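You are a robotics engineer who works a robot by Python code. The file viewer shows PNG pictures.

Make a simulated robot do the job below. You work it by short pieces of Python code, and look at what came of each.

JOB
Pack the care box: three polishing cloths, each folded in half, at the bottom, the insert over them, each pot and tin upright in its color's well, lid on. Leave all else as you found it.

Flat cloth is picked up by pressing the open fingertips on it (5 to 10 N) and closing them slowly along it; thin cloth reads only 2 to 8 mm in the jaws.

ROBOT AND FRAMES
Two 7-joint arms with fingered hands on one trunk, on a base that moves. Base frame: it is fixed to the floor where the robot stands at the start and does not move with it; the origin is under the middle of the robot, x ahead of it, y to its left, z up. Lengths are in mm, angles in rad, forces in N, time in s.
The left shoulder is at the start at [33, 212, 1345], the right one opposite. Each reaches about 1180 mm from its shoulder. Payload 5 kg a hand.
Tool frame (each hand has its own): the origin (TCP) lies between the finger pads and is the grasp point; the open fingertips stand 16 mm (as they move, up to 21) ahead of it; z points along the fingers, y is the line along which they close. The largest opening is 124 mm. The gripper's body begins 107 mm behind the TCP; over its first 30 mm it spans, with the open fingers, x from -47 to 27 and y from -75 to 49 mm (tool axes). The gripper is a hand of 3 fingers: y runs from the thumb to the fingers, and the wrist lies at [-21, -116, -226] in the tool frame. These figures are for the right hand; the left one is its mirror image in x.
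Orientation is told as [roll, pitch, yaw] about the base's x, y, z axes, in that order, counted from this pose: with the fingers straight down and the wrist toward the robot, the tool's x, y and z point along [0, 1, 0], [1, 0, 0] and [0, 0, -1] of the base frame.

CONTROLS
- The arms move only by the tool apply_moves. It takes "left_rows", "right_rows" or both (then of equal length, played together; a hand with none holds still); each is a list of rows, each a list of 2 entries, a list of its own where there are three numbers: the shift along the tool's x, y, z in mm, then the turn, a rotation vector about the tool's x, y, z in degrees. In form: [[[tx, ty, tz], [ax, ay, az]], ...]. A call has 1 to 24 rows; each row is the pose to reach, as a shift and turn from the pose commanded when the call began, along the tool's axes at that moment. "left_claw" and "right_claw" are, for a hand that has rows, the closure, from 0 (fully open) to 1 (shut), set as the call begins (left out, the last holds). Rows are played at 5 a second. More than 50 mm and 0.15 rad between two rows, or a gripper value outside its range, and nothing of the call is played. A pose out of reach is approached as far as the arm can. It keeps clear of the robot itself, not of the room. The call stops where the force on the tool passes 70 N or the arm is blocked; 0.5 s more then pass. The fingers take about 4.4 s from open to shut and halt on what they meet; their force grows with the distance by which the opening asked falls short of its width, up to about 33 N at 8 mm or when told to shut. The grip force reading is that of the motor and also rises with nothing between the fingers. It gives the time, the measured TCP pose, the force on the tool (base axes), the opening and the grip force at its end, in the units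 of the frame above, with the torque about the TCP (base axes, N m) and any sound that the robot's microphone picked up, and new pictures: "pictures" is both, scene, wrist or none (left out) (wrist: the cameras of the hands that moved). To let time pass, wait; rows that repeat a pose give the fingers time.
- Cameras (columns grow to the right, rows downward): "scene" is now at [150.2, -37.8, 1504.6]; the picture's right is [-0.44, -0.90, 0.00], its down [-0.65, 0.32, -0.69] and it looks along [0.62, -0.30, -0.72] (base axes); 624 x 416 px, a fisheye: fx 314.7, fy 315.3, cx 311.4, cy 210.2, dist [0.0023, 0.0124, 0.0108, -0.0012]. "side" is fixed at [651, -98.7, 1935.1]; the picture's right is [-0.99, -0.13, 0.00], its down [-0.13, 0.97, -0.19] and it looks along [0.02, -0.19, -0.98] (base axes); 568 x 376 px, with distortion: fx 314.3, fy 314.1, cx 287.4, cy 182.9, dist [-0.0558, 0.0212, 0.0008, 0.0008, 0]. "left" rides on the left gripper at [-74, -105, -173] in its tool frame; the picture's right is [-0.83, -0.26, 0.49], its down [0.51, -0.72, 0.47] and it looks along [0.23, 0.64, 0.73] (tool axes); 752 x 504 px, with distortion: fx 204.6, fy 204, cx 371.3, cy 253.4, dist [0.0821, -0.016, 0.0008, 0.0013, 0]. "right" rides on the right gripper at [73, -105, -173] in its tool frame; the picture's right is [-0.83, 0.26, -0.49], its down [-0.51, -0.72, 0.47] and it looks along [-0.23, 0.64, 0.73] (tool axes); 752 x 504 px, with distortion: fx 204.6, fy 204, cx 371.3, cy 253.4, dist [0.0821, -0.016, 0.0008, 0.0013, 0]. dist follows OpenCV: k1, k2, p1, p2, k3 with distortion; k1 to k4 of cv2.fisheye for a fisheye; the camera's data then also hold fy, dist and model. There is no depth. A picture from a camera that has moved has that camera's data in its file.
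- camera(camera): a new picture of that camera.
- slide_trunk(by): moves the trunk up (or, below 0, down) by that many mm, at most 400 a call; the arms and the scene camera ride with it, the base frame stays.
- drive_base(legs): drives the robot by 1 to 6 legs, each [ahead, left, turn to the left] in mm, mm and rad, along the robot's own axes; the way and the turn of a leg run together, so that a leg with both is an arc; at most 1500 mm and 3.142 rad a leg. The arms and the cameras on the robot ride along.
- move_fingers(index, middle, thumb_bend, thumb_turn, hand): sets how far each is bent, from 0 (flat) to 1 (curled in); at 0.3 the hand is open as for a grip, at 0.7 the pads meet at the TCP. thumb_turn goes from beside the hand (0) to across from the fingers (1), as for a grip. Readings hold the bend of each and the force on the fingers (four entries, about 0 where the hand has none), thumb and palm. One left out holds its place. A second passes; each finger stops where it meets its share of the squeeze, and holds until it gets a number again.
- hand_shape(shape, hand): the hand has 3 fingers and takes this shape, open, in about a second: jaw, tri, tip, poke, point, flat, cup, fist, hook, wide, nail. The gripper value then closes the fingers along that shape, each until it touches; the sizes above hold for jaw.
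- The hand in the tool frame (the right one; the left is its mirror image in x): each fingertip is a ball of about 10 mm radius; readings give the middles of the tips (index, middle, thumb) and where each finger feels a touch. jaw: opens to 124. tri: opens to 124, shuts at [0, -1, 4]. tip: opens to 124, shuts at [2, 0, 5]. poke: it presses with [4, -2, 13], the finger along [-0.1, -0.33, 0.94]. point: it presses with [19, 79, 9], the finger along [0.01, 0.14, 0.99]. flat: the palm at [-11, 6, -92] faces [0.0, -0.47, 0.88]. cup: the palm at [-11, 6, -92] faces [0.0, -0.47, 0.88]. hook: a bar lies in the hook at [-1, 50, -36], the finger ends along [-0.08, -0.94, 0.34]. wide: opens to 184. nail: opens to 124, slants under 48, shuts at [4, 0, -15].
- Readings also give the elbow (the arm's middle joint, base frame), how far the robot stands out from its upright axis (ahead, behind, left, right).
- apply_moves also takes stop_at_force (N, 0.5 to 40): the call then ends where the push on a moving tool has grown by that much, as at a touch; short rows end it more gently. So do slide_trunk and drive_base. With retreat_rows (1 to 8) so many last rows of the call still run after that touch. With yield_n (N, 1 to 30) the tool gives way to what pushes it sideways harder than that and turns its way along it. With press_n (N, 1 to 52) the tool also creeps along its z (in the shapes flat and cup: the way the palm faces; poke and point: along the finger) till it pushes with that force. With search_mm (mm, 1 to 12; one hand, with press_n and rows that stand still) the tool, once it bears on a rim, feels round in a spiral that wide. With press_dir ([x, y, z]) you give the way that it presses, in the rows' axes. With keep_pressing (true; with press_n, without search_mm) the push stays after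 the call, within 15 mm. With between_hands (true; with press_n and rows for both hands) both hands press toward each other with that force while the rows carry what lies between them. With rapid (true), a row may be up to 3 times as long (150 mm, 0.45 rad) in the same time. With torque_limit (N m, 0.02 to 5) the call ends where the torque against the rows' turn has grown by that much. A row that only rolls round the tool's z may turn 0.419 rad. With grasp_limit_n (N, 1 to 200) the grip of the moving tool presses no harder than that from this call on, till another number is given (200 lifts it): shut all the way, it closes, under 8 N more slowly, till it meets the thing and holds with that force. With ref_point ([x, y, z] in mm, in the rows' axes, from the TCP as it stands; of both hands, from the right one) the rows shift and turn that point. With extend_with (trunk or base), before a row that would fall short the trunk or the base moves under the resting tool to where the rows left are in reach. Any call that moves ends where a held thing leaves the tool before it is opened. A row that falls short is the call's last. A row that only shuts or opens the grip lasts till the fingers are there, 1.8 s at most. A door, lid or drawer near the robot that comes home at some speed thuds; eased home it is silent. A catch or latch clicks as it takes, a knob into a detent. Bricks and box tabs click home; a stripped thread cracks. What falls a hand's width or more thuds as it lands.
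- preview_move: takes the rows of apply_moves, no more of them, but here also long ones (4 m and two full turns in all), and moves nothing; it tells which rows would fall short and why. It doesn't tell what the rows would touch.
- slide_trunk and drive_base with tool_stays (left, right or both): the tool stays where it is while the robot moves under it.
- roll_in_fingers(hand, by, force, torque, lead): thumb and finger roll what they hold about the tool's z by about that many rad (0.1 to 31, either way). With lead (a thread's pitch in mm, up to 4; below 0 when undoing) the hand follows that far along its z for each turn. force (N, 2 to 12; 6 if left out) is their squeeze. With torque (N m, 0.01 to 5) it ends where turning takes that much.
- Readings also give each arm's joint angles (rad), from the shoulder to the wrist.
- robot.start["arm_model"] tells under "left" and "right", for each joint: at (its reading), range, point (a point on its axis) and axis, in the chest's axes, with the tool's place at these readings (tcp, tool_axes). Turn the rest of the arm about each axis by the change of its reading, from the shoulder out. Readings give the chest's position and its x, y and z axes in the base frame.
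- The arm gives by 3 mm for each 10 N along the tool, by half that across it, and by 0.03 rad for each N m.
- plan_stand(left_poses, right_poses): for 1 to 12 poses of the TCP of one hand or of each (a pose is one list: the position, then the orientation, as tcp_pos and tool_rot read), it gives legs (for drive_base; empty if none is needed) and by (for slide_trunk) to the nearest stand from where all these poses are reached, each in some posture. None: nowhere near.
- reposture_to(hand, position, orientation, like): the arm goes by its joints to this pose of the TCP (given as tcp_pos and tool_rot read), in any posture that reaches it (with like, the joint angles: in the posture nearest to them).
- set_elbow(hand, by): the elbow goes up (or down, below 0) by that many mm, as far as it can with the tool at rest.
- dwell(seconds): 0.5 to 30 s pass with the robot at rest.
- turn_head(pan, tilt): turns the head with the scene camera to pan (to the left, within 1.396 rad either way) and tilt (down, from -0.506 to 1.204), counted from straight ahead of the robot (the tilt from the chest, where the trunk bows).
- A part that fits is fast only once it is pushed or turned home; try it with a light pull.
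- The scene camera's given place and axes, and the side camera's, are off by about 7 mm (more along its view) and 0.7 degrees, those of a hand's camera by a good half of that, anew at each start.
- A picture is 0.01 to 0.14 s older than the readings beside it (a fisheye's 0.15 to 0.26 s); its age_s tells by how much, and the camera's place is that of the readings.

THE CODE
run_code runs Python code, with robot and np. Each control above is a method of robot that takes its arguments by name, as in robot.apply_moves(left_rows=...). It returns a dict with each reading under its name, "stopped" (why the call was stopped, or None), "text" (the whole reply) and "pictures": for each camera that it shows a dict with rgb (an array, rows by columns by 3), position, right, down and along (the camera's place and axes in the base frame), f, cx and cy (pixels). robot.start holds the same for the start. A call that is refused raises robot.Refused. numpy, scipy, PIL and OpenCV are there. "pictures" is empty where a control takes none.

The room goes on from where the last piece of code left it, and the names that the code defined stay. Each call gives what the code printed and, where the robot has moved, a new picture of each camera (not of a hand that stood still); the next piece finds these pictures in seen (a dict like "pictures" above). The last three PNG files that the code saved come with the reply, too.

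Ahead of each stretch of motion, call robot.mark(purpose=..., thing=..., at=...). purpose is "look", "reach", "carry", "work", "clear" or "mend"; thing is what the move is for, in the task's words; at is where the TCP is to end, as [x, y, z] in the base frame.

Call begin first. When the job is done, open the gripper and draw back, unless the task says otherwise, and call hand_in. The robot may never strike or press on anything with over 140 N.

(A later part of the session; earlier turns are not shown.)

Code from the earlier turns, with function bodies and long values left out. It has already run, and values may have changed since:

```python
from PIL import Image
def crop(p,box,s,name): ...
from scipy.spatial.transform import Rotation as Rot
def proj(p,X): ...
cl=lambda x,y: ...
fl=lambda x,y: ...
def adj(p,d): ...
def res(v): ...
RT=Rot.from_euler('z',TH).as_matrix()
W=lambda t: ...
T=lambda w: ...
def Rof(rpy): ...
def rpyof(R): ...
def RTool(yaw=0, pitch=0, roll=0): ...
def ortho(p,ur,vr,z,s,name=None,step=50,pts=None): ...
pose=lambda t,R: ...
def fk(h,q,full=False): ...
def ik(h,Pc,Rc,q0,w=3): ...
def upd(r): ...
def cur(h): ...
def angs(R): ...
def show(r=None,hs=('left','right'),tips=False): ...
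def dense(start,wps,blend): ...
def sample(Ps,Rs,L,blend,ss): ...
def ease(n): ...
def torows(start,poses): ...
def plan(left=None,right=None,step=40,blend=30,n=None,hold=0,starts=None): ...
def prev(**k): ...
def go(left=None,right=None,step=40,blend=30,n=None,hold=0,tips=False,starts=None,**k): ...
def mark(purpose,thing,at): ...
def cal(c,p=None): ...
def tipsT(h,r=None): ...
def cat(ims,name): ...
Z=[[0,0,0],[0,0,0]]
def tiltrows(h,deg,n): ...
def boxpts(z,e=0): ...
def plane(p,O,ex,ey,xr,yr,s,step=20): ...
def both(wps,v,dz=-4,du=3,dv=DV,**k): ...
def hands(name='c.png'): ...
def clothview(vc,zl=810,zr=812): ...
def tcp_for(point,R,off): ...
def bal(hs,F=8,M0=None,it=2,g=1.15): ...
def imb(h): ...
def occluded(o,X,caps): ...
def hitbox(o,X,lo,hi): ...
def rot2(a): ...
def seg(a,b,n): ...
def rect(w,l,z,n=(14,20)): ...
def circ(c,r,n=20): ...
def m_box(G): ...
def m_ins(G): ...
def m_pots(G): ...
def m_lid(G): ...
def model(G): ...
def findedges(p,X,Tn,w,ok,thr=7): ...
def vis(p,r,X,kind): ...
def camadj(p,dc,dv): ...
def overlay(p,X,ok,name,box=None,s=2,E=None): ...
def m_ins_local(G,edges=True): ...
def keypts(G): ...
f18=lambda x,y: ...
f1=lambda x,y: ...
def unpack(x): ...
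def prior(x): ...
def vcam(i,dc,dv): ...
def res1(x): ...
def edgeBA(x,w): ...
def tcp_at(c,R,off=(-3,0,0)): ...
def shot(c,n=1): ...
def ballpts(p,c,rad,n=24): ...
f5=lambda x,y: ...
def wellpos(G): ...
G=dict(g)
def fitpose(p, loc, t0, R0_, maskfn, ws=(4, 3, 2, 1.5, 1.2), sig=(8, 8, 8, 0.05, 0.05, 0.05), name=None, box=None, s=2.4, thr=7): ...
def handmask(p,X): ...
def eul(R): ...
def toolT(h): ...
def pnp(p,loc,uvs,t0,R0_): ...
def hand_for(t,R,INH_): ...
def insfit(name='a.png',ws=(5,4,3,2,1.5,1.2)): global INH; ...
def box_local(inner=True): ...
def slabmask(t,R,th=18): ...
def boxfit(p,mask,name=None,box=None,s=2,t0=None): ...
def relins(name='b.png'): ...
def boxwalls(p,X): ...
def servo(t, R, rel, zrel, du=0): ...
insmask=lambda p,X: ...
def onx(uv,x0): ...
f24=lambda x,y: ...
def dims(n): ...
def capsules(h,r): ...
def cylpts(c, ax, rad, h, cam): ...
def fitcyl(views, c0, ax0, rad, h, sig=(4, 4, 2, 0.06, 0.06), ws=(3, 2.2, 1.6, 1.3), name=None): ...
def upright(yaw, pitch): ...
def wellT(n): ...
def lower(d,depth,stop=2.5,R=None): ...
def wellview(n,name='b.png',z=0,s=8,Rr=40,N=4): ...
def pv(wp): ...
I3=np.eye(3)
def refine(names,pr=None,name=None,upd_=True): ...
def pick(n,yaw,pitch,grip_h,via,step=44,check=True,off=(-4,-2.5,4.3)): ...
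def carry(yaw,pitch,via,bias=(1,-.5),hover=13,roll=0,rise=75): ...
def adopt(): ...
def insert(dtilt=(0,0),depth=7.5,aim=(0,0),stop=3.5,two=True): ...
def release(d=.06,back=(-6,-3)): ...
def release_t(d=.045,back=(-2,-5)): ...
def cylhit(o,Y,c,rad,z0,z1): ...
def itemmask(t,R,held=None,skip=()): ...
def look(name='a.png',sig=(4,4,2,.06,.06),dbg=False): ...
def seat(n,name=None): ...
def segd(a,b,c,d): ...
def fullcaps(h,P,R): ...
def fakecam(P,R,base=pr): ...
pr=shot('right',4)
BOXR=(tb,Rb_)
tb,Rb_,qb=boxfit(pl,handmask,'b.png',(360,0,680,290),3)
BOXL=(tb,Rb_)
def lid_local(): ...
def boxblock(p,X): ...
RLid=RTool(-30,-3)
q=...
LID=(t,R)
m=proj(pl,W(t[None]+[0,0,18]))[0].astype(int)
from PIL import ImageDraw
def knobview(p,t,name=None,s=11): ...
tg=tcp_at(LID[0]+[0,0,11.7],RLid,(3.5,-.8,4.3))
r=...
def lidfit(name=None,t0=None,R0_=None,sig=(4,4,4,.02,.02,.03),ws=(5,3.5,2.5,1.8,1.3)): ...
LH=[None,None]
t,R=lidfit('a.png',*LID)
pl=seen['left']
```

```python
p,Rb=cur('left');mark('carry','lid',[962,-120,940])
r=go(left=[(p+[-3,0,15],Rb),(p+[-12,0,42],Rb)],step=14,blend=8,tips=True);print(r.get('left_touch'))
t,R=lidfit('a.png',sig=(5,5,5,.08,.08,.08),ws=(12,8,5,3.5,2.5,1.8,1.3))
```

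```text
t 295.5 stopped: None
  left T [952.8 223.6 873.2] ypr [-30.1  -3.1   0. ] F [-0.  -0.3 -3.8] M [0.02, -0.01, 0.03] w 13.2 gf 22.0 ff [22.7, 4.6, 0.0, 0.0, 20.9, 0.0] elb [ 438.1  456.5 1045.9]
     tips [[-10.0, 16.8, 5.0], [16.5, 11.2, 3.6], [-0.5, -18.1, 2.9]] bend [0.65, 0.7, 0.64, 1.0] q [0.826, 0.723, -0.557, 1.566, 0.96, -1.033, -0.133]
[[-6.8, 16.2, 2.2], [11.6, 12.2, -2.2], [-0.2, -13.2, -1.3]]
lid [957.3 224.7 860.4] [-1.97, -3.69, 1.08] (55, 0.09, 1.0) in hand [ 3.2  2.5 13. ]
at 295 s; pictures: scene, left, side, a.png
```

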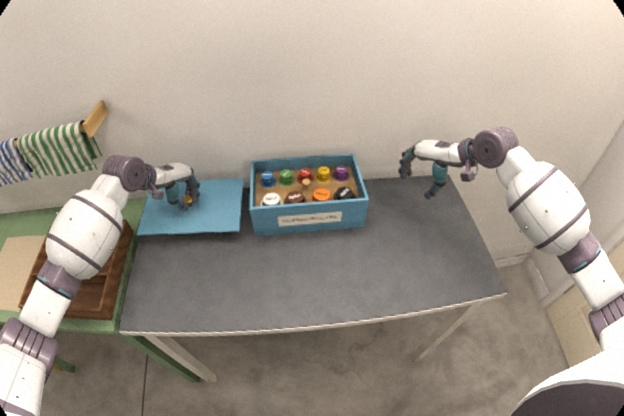

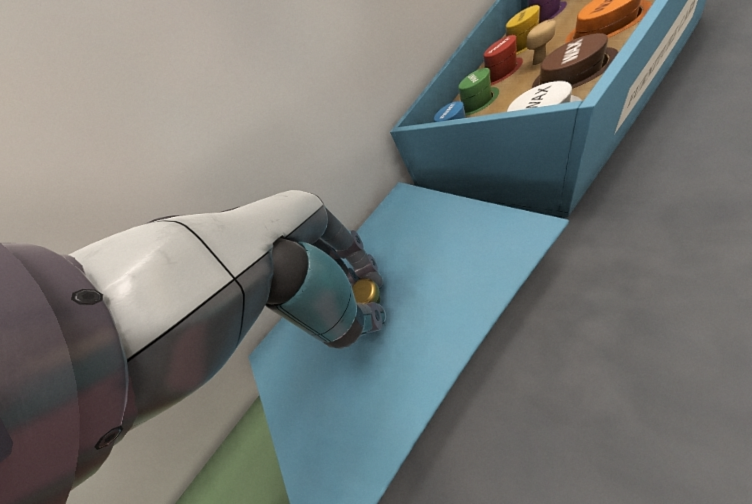

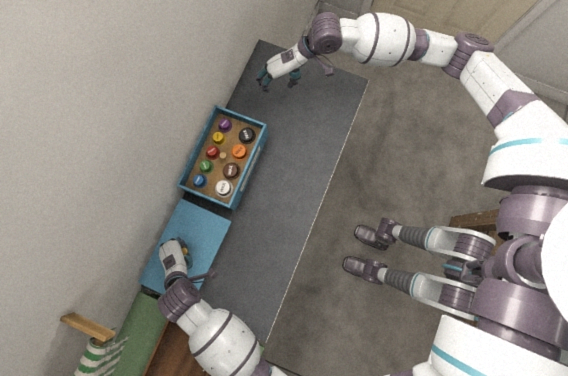

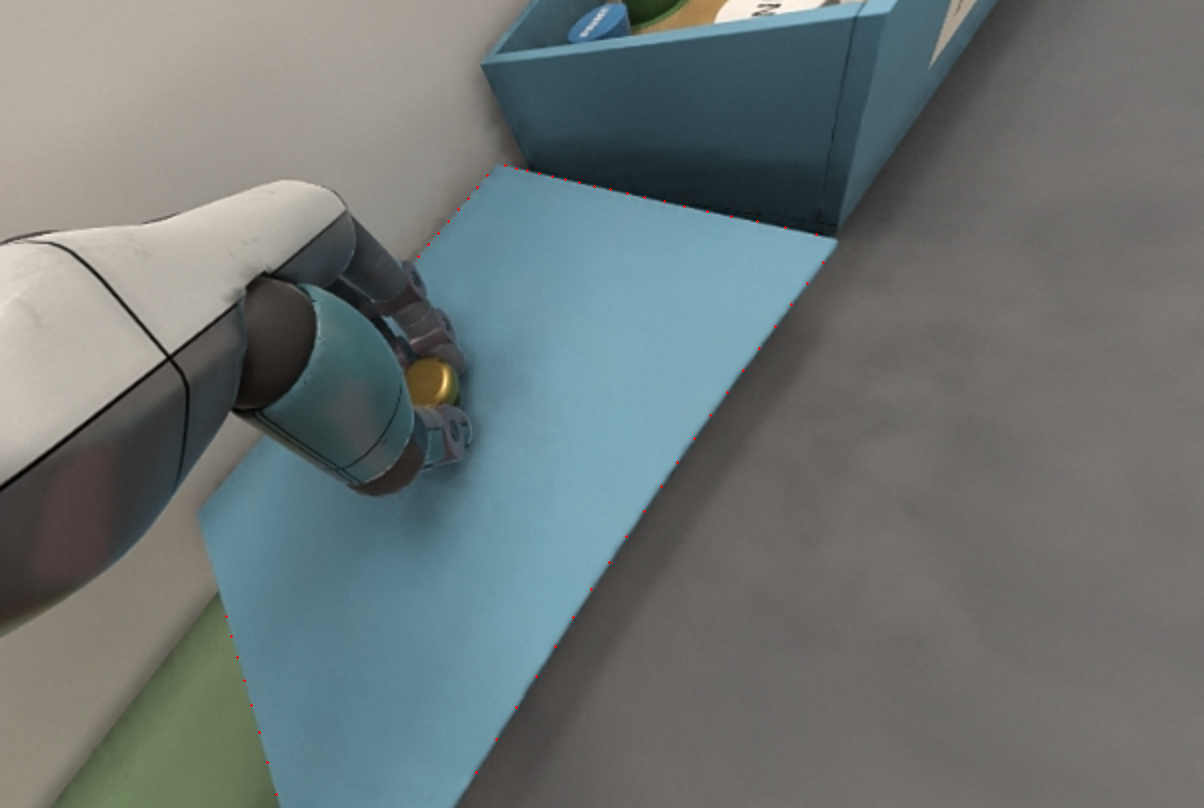

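```python
hf=lambda t,R=I3:hand_for(t,R,LH)
wp=[hf([951,222,970]),hf([952,-92,968]),hf([960,-118,945])]
print(robot.preview_move(**plan(left=wp,step=32,blend=45))['text'][:100])
r=go(left=wp,step=32,blend=45,tips=True);print(r.get('left_touch'))
t,R=lidfit('a.png',sig=(4,4,4,.05,.05,.06),ws=(6,4,3,2.2,1.6,1.3))
pr=shot('right',3);crop(pr,(130,0,440,310),3,'b.png')
```

```text
every row is in reach
left fingertips at the last pose, as now bent (base frame): [[903.0, -373.0, 9
t 299.4 stopped: None
  left T [ 957.4 -120.1  956.5] ypr [-27.9  -0.2  -2.4] F [-0.  -0.6 -3.4] M [0.12, 0.03, 0.04] w 12.2 gf 21.8 ff [25.7, 13.7, 0.1, 0.1, 20.2, 0.1] elb [ 570.8  258.1 1041.2]
     tips [[-10.0, 16.8, 5.0], [14.8, 10.1, 4.1], [-1.7, -18.0, 3.2]] bend [0.65, 0.7, 0.64, 1.0] q [1.072, 0.274, -0.805, 1.569, 0.593, -1.325, 0.356]
[[-7.1, 15.9, 1.8], [14.9, 10.3, 3.3], [-1.3, -13.0, -1.9]]
lid [ 960.9 -118.3  943.2] [2.72, -0.08, 0.05] (53, 0.1, 1.0) in hand [ 3.8  2.2 13.1]
at 299 s; pictures: scene, left, side, a.png, b.png
```

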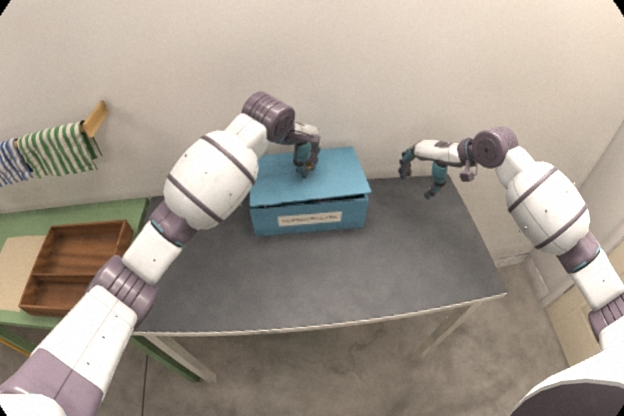

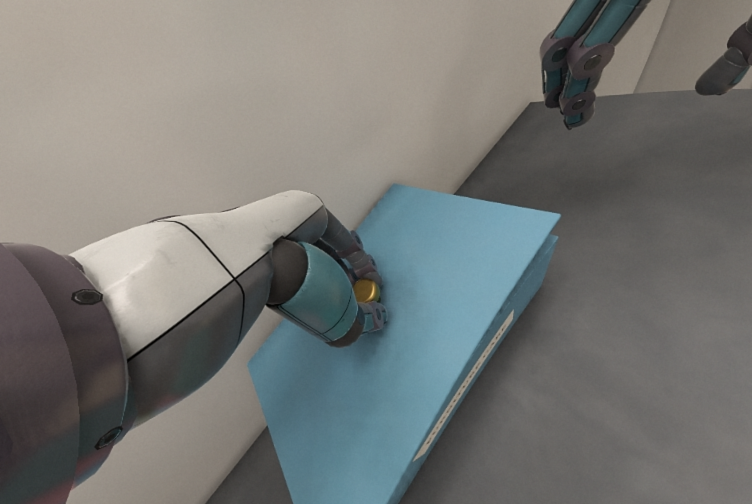

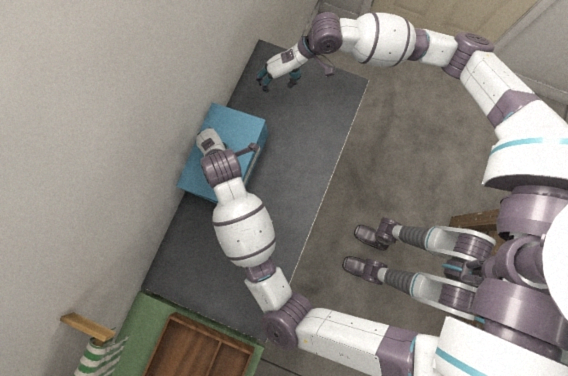

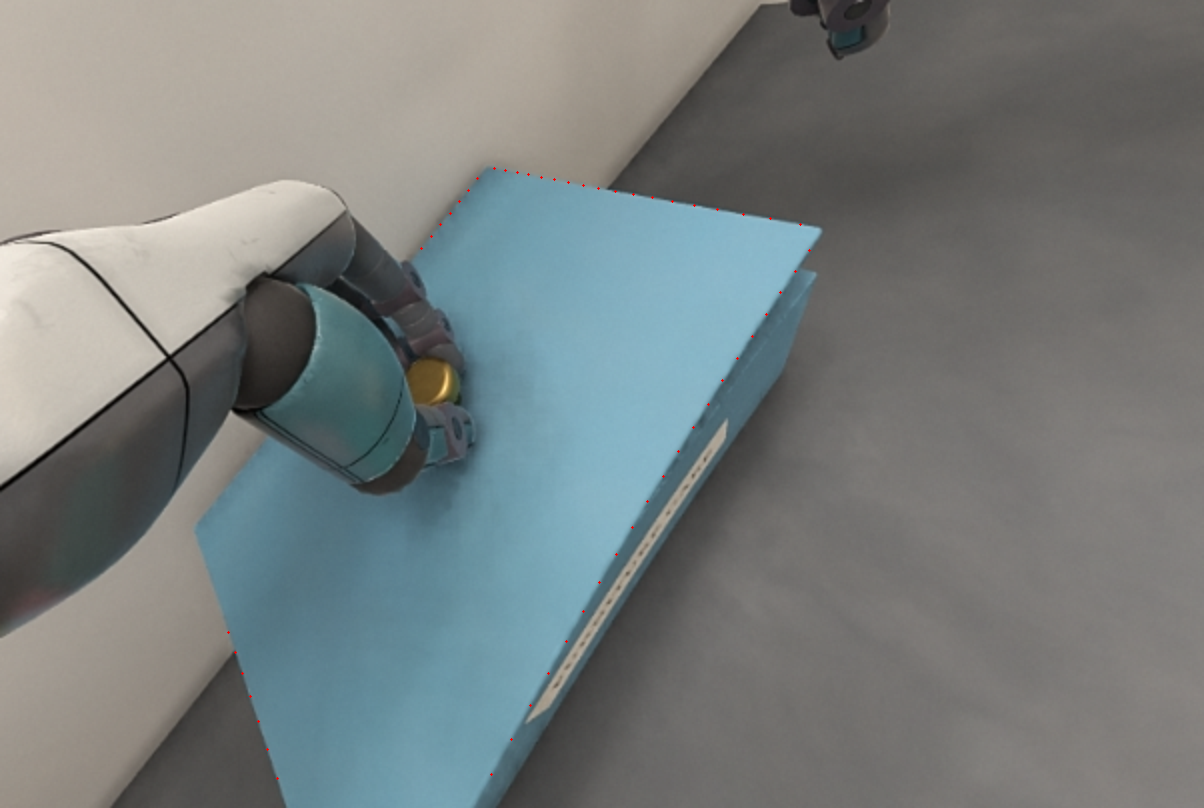

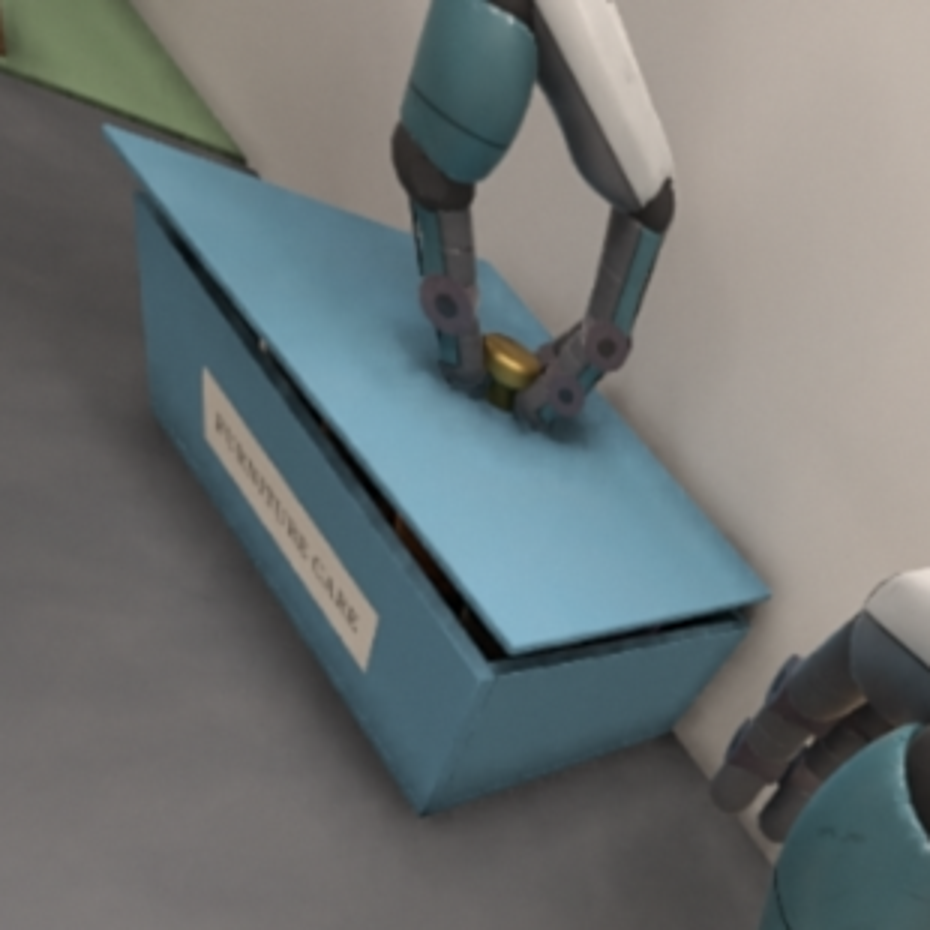

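```python
def lidrel(t0,R0_,name='b.png'):
    pr=shot('right',3)
    t,R,q=fitpose(pr,lid_local(),t0,R0_,handmask,ws=(4,3,2,1.5,1.2),sig=(4,4,4,.02,.02,.03),thr=5,name=name,box=(130,0,440,310),s=3)
    tb,Rb=BOXR;rel=Rb.T@(t-tb);print('R cam: lid',t,q,'rel',rel,eul(Rb.T@R));return rel,Rb.T@R,t,R
rel,Rrel,tR,RR_=lidrel(t+[1.3,-.9,0],R)
print('L cam rel',BOXL[1].T@(t-BOXL[0]),eul(BOXL[1].T@R))
pr=shot('right',6);tb,Rb=BOXR
# front and right faces, rectified
a=plane(pr,W(tb+Rb@[-G['bW']/2,0,0]),RT@Rb@[0,-1.,0],np.array([0,0,-1.]),(60,175),(-45,25),8,step=10)
b=plane(pr,W(tb+Rb@[0,-G['bL']/2,0]),RT@Rb@[1.,0,0],np.array([0,0,-1.]),(-115,0),(-45,25),8,step=10)
cat([a,b],'c.png')
```

```text
R cam: lid [ 956.9 -124.3  944.5] (75, 0.15, 0.92) rel [-7.7 -5.5 26.2] [2.3, -0.27, -0.12]
L cam rel [-2.4 -0.3 24.9] [2.73, -0.13, 0.05]
at 299 s; pictures: b.png, c.png
```

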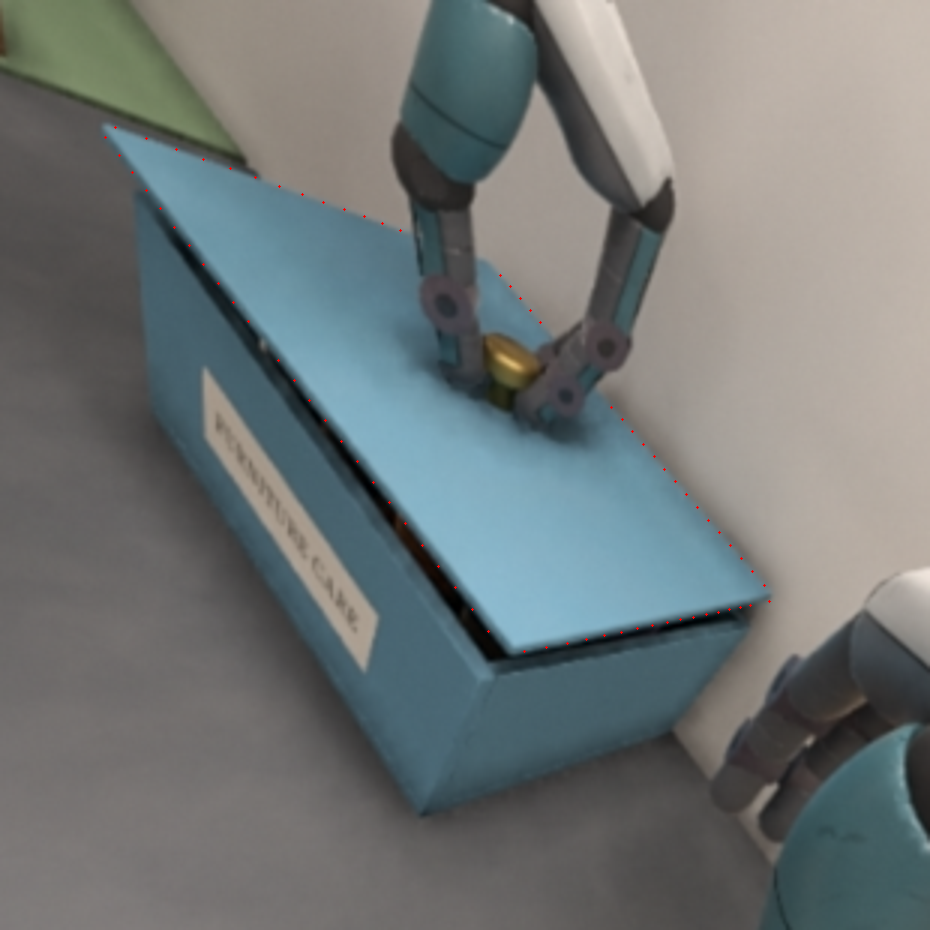

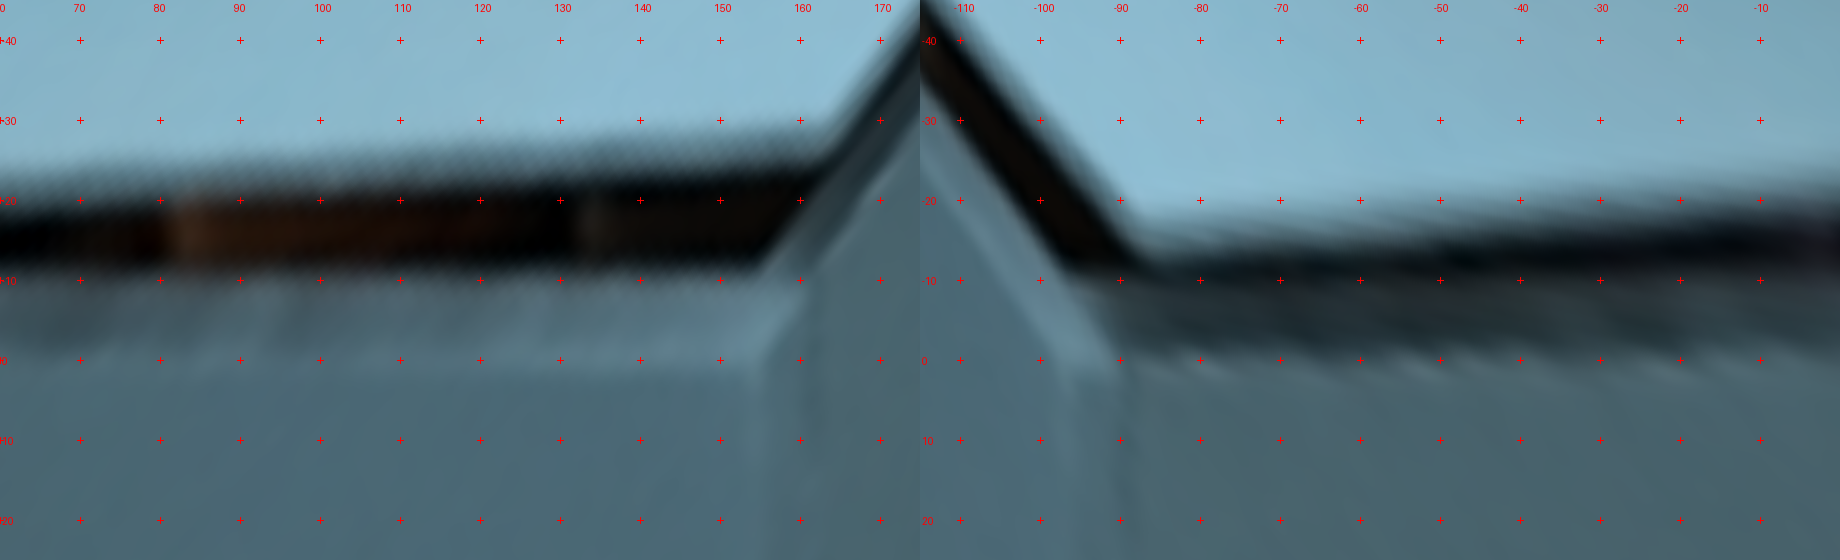

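```python
pr=shot('right',6);pl=shot('left',6);tb,Rb=BOXR
a=plane(pr,W(tb+Rb@[-G['bW']/2,0,0]),RT@Rb@[0,-1.,0],np.array([0,0,-1.]),(-170,170),(-35,130),4,step=20)
tb,Rb=BOXL
b=plane(pl,W(tb+Rb@[-G['bW']/2,0,0]),RT@Rb@[0,-1.,0],np.array([0,0,-1.]),(-170,170),(-35,130),4,step=20)
a.save('a.png');b.save('b.png')
print(T(pl['position']),T(pr['position']))
crop(pl,(480,190,600,330),7,'c.png')
```

```text
[ 836.2 -127.2 1133.9] [ 730.1 -410.9 1116.8]
at 299 s; pictures: a.png, b.png, c.png
```

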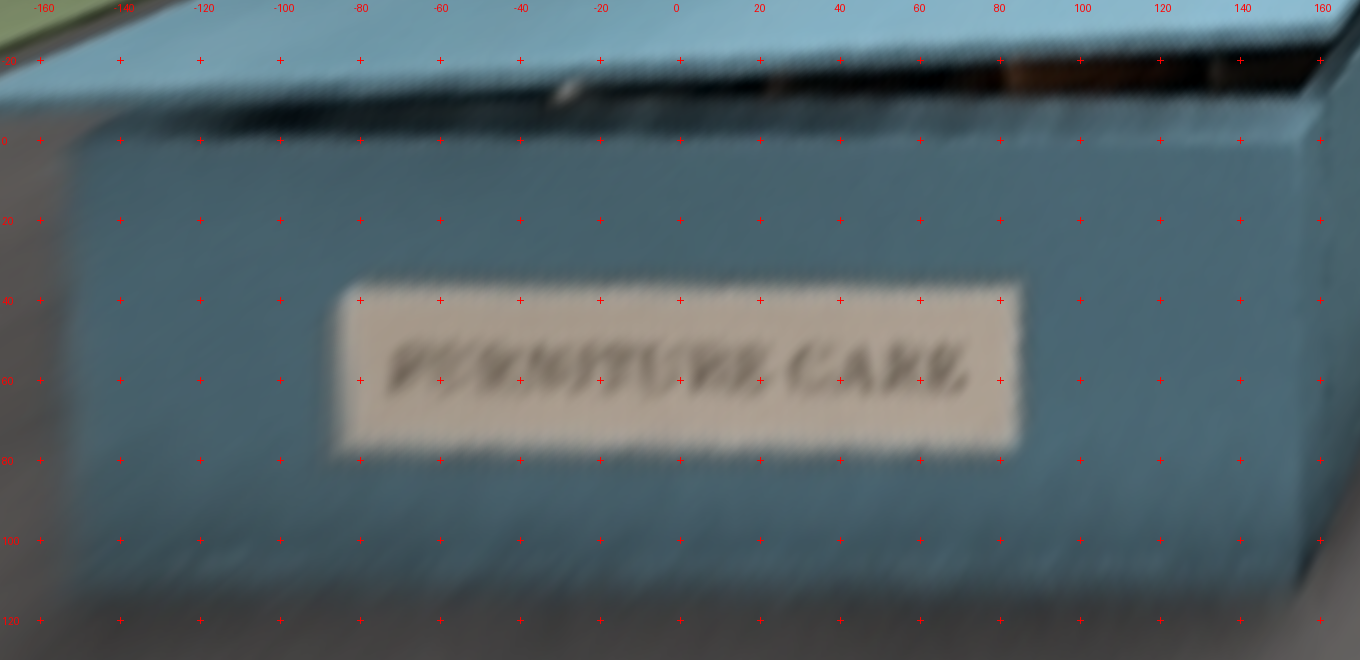

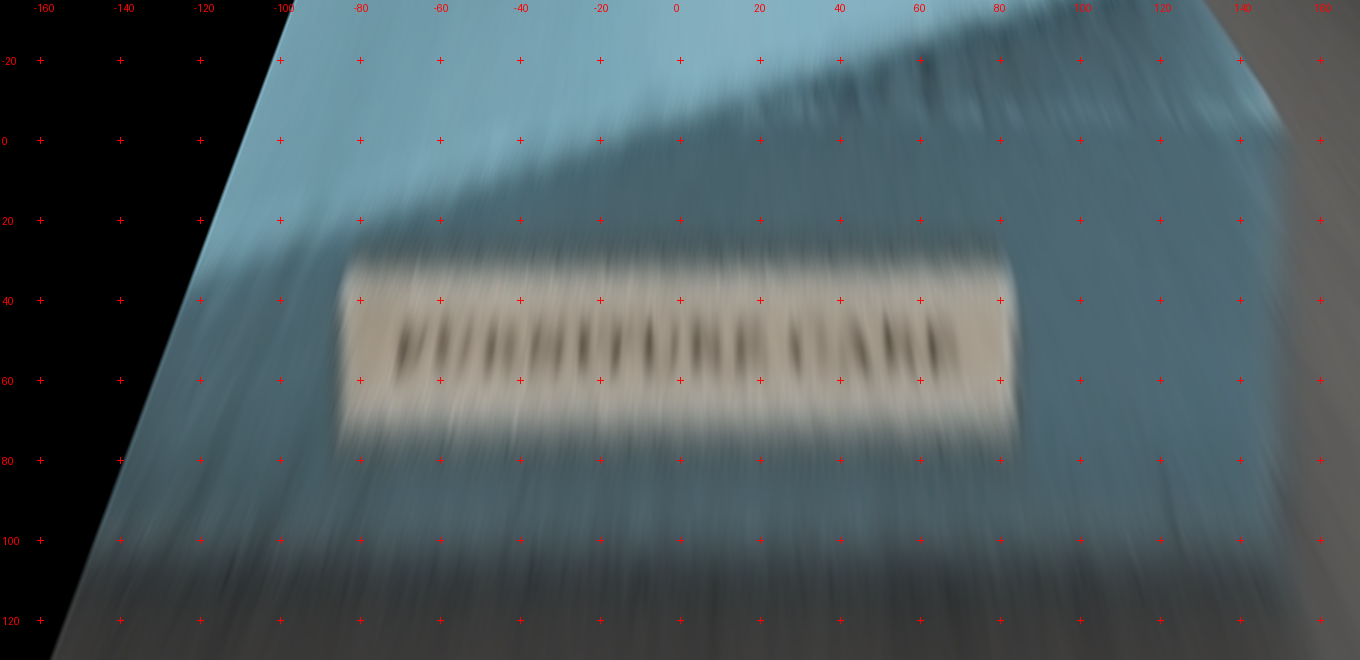

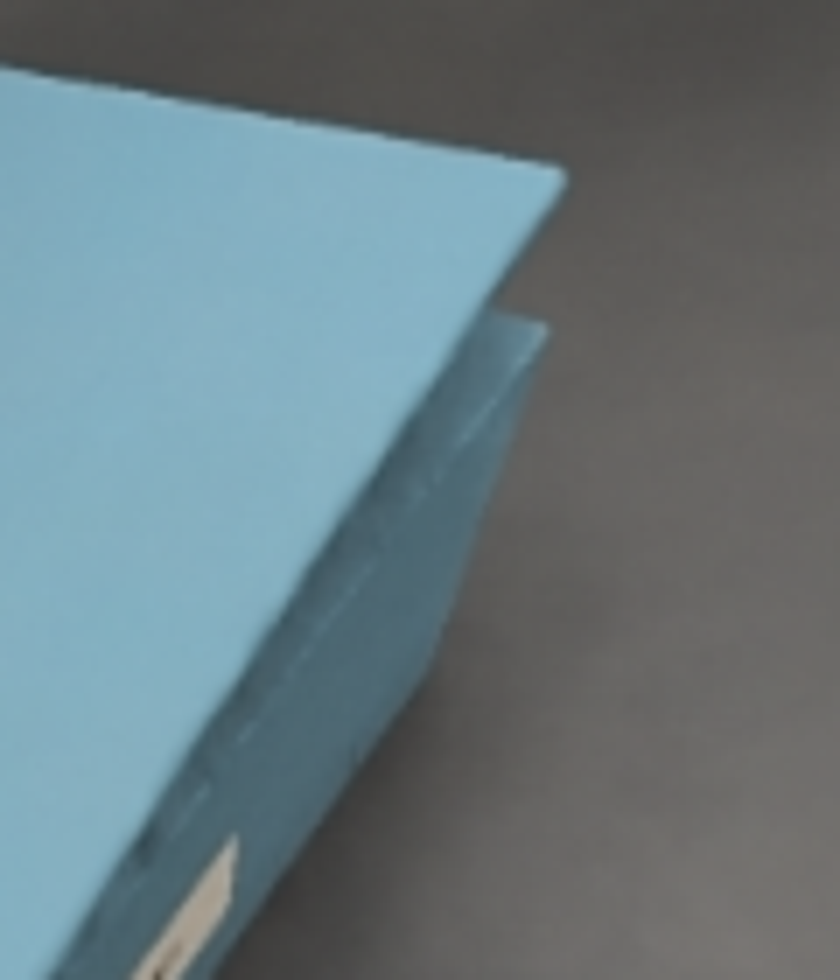

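```python
def lid_thick(th):
    P,Tn=lid_local();P=P.copy();near=(P[:,0]<-G['lW']/2+.01)|(P[:,1]<-G['lL']/2+.01);P[near,2]=-th;return P,Tn
def lidrel(t0,R0_,th=3,name=None,pr=None):
    pr=pr or shot('right',3)
    t,R,q=fitpose(pr,lid_thick(th),t0,R0_,handmask,ws=(3,2,1.5,1.2),sig=(4,4,4,.02,.02,.03),thr=5,name=name,box=(130,0,440,310),s=3)
    tb,Rb=BOXR;rel=Rb.T@(t-tb);print('R cam th',th,'lid',t,q,'rel',rel,eul(Rb.T@R));return rel,Rb.T@R,t,R
for th in(0,2,3,4): lidrel(tR+[2,2,-1],RR_,th,pr=pr)
# the box's front face in the left picture
def front_local():
    u=-G['bW']/2;L=G['bL']/2;s=[seg((u,85,-36),(u,-85,-36),22),seg((u,85,-78),(u,-85,-78),22),seg((u,85,-36),(u,85,-78),5),seg((u,-85,-36),(u,-85,-78),5),seg((u,-L,-3),(u,-L,-110),10)]
    return np.vstack([x[0] for x in s]),np.vstack([x[1] for x in s])
for c,pic,B in(('R',pr,BOXR),('L',pl,BOXL)):
    t_,R_,q=fitpose(pic,front_local(),B[0],B[1],handmask,ws=(2,1.5,1.2),sig=(3,3,1.5,.002,.002,.006),thr=5);print(c,'front fit',t_,t_-B[0],eul(R_),q)
BOXL2=(t_,R_);print('L rel',R_.T@(t-t_),eul(R_.T@R))
```

```text
R cam th 0 lid [ 956.4 -124.7  944.8] (73, 0.13, 0.96) rel [-8.2 -5.8 26.6] [2.33, -0.21, -0.19]
R cam th 2 lid [ 958.8 -122.4  943.8] (75, 0.11, 0.92) rel [-5.9 -3.6 25.5] [2.31, -0.12, -0.16]
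R cam th 3 lid [ 959.9 -121.3  943.3] (76, 0.1, 0.91) rel [-4.8 -2.4 25.1] [2.34, -0.06, -0.14]
R cam th 4 lid [ 960.9 -120.2  942.8] (76, 0.11, 0.92) rel [-3.7 -1.4 24.6] [2.36, -0.01, -0.14]
R front fit [ 964.4 -119.2  918.4] [-0.3 -0.3  0.2] [0.13, -0.12, -0.09] (58, 0.12, 1.0)
L front fit [ 963.8 -117.   918.3] [ 0.5  1.  -0.1] [0.06, -0.01, 0.01] (64, 0.07, 0.95)
L rel [-2.9 -1.2 25. ] [2.66, -0.07, 0.04]
at 299 s; pictures: none, as the robot has not moved
```

```python
def lidboth(name=None):
    t,R=lidfit(None,sig=(4,4,4,.03,.03,.05),ws=(5,3.5,2.5,1.8,1.3));pl=cal('left')
    tb,Rb,q=fitpose(pl,front_local(),BOXL2[0],BOXL2[1],handmask,ws=(2,1.5,1.2),sig=(3,3,1.5,.002,.002,.006),thr=5)
    relL=Rb.T@(t-tb);RL=Rb.T@R;print('L box',tb,q,'rel',relL,eul(RL))
    relR,RR_,_,_=lidrel(BOXR[0]+BOXR[1]@relL,BOXR[1]@RL,4,name)
    return t,R,relL,RL,relR,RR_
def lidmove(t,R,rel,Rrel,goal):
    # shift the lid from rel to goal (box frame) and square it
    return hand_for(t+np.array(goal,float)-rel,R@Rrel.T,LH)
Rrel=Rot.from_euler('ZYX',[2.5,-.05,-.05],degrees=True).as_matrix()
r=go(left=[lidmove(t,R,np.array([-3.3,-1.3,24.8]),Rrel,[0,0,14.5])],n=5,tips=True)
t,R,relL,RL,relR,RR_=lidboth('b.png')
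```

```text
t 301.3 stopped: None
  left T [ 960.3 -117.6  947.1] ypr [-30.2  -0.1  -2.4] F [ 0.2 -0.6 -3.3] M [0.11, 0.04, 0.03] w 12.2 gf 22.0 ff [23.8, 13.4, 0.0, 0.0, 20.4, 0.0] elb [ 569.   260.8 1041. ]
     tips [[-10.0, 16.8, 5.0], [17.1, 9.1, 4.4], [-1.7, -18.0, 3.2]] bend [0.65, 0.7, 0.64, 1.0] q [1.07, 0.279, -0.806, 1.546, 0.623, -1.297, 0.304]
lid [ 963.8 -115.8  933.6] [0.21, 0.28, -0.22] (53, 0.09, 1.0) in hand [ 3.9  2.1 13.4]
L box [ 963.9 -116.9  918.1] (64, 0.07, 0.97) rel [-0.2  1.1 15.5] [0.19, 0.31, -0.24]
R cam th 4 lid [ 965.1 -116.   932.3] (77, 0.11, 0.97) rel [ 0.5  2.8 14. ] [0.29, 0.38, -0.26]
at 301 s; pictures: scene, left, side, b.png
```

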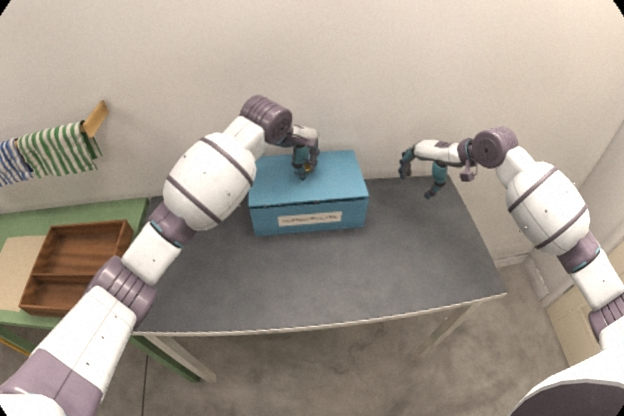

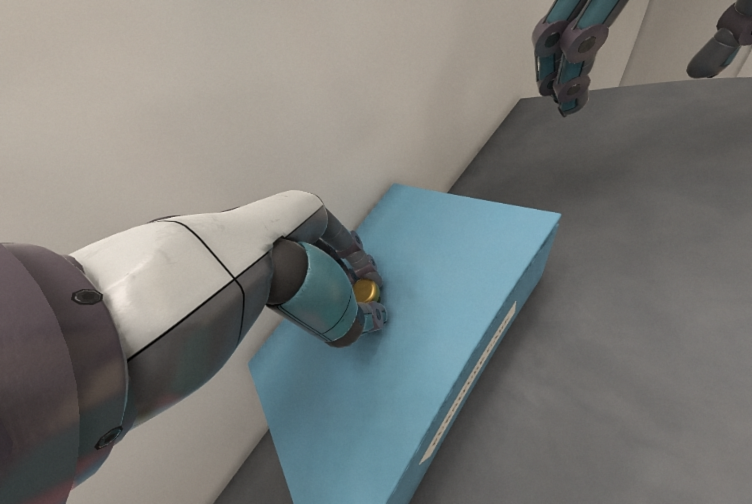

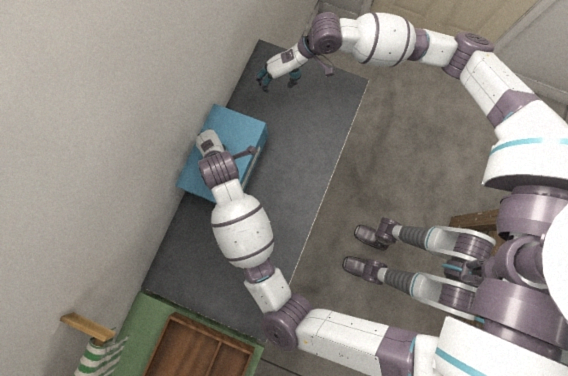

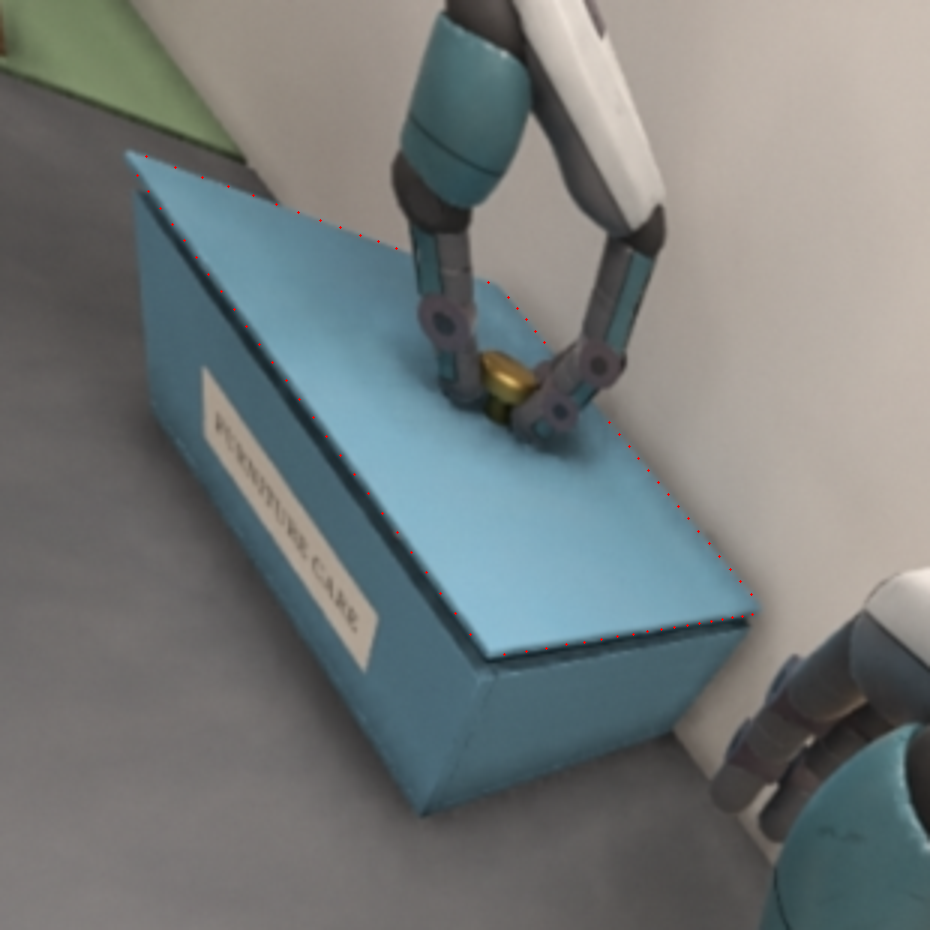

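```python
Rrel=Rot.from_euler('ZYX',[.24,.33,-.25],degrees=True).as_matrix();rel=np.array([-.45,1.0,15.3])
r=go(left=[lidmove(t,R,rel,Rrel,[0,0,12.5]),lidmove(t,R,rel,Rrel,[0,0,1.5])],n=7,blend=1,tips=True,stop_at_force=6)
print(r['text'].split('head pan')[-1])
t,R,relL,RL,relR,RR_=lidboth('b.png')
```

```text
t 303.4 stopped: stopped in row 7 (left hand): the force on the tool changed by as much as was asked; the commanded pose now lies on the row's line, as far along as the tool got
  left T [ 960.1 -119.7  937.8] ypr [-30.8  -0.2  -2.3] F [ 1.  -0.9 -2.1] M [0.11, 0.11, 0.0] w 12.6 gf 22.0 ff [27.4, 16.7, 0.0, 0.0, 24.3, 0.1] elb [ 567.2  259.3 1037.9]
     tips [[-7.9, 16.8, 5.1], [17.1, 9.1, 4.4], [-1.7, -18.0, 3.2]] bend [0.65, 0.7, 0.64, 1.0] q [1.063, 0.276, -0.81, 1.536, 0.621, -1.279, 0.29]
, tilt: [-0.099, 0.85]
stopped in row 7 (left hand): the force on the tool changed by as much as was asked; the commanded pose now lies on the row's line, as far along as the tool got
lid [ 964.4 -118.   924.3] [0.77, 0.0, 0.14] (53, 0.09, 1.0) in hand [ 4.2  2.7 13.3]
L box [ 963.9 -117.4  918.4] (63, 0.06, 0.98) rel [ 0.5 -0.6  6. ] [0.72, 0.04, 0.11]
R cam th 4 lid [ 968.7 -114.2  921.5] (77, 0.08, 1.0) rel [4.1 4.6 3.3] [0.73, 0.07, 0.1]
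at 303 s; pictures: scene, left, side, b.png
```

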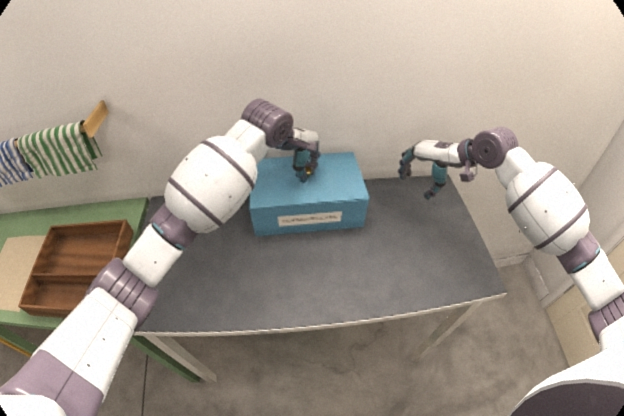

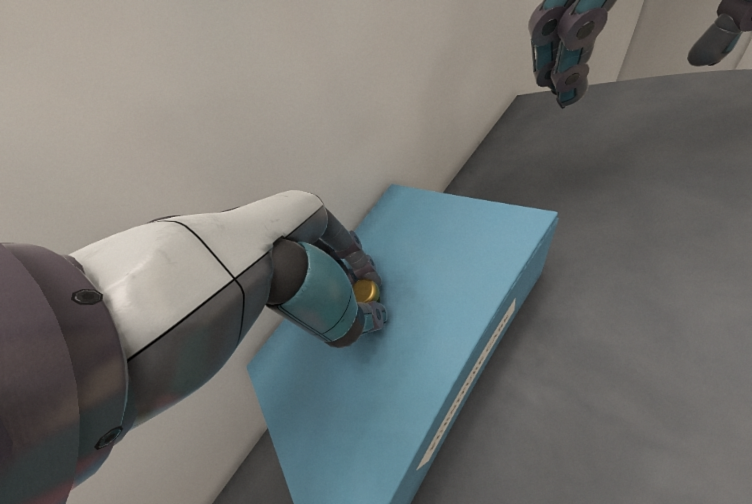

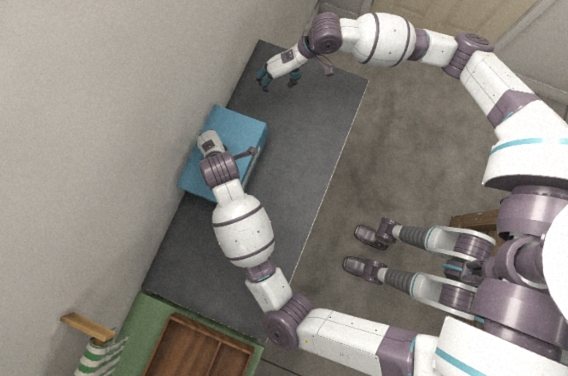

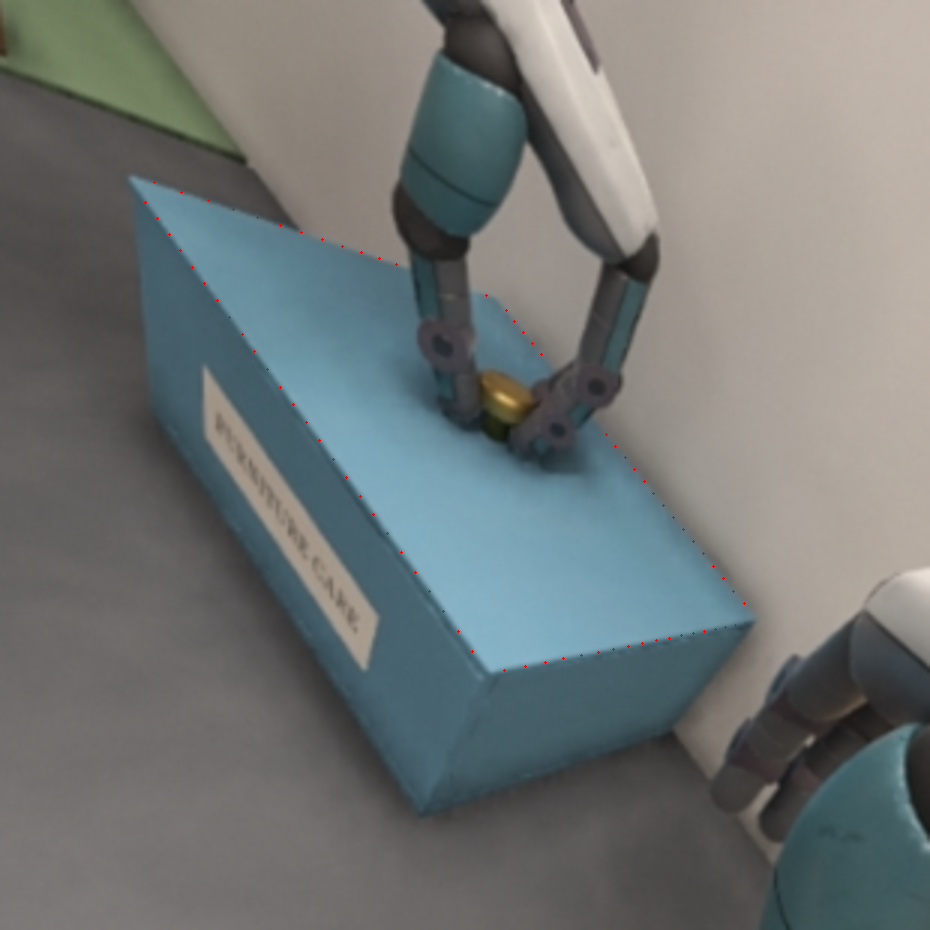

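```python
def seam(name='c.png'):
    pr=shot('right',8);tb,Rb=BOXR
    a=plane(pr,W(tb+Rb@[-G['bW']/2,0,0]),RT@Rb@[0,-1.,0],np.array([0,0,-1.]),(-165,170),(-25,20),4.5,step=20)
    b=plane(pr,W(tb+Rb@[0,-G['bL']/2,0]),RT@Rb@[1.,0,0],np.array([0,0,-1.]),(-110,110),(-25,20),4.5*335/220,step=20)
    im=Image.new('RGB',(a.width,a.height+b.height));im.paste(a,(0,0));im.paste(b,(0,a.height));im.save(name);return pr
pr=seam()
for th in(0,1,2): lidrel(BOXR[0]+BOXR[1]@relL,BOXR[1]@RL,th,pr=pr)
pl=shot('left',6);crop(pl,(480,190,600,330),7,'a.png')
```

```text
R cam th 0 lid [ 964.6 -118.5  923.6] (77, 0.07, 1.0) rel [-0.   0.4  5.3] [0.65, -0.08, 0.02]
R cam th 1 lid [ 965.9 -117.1  922.8] (77, 0.06, 1.0) rel [1.3 1.8 4.6] [0.68, -0.11, 0.06]
R cam th 2 lid [ 967.  -115.9  922.3] (77, 0.07, 1.0) rel [2.4 2.9 4. ] [0.7, -0.07, 0.09]
at 303 s; pictures: c.png, a.png
```

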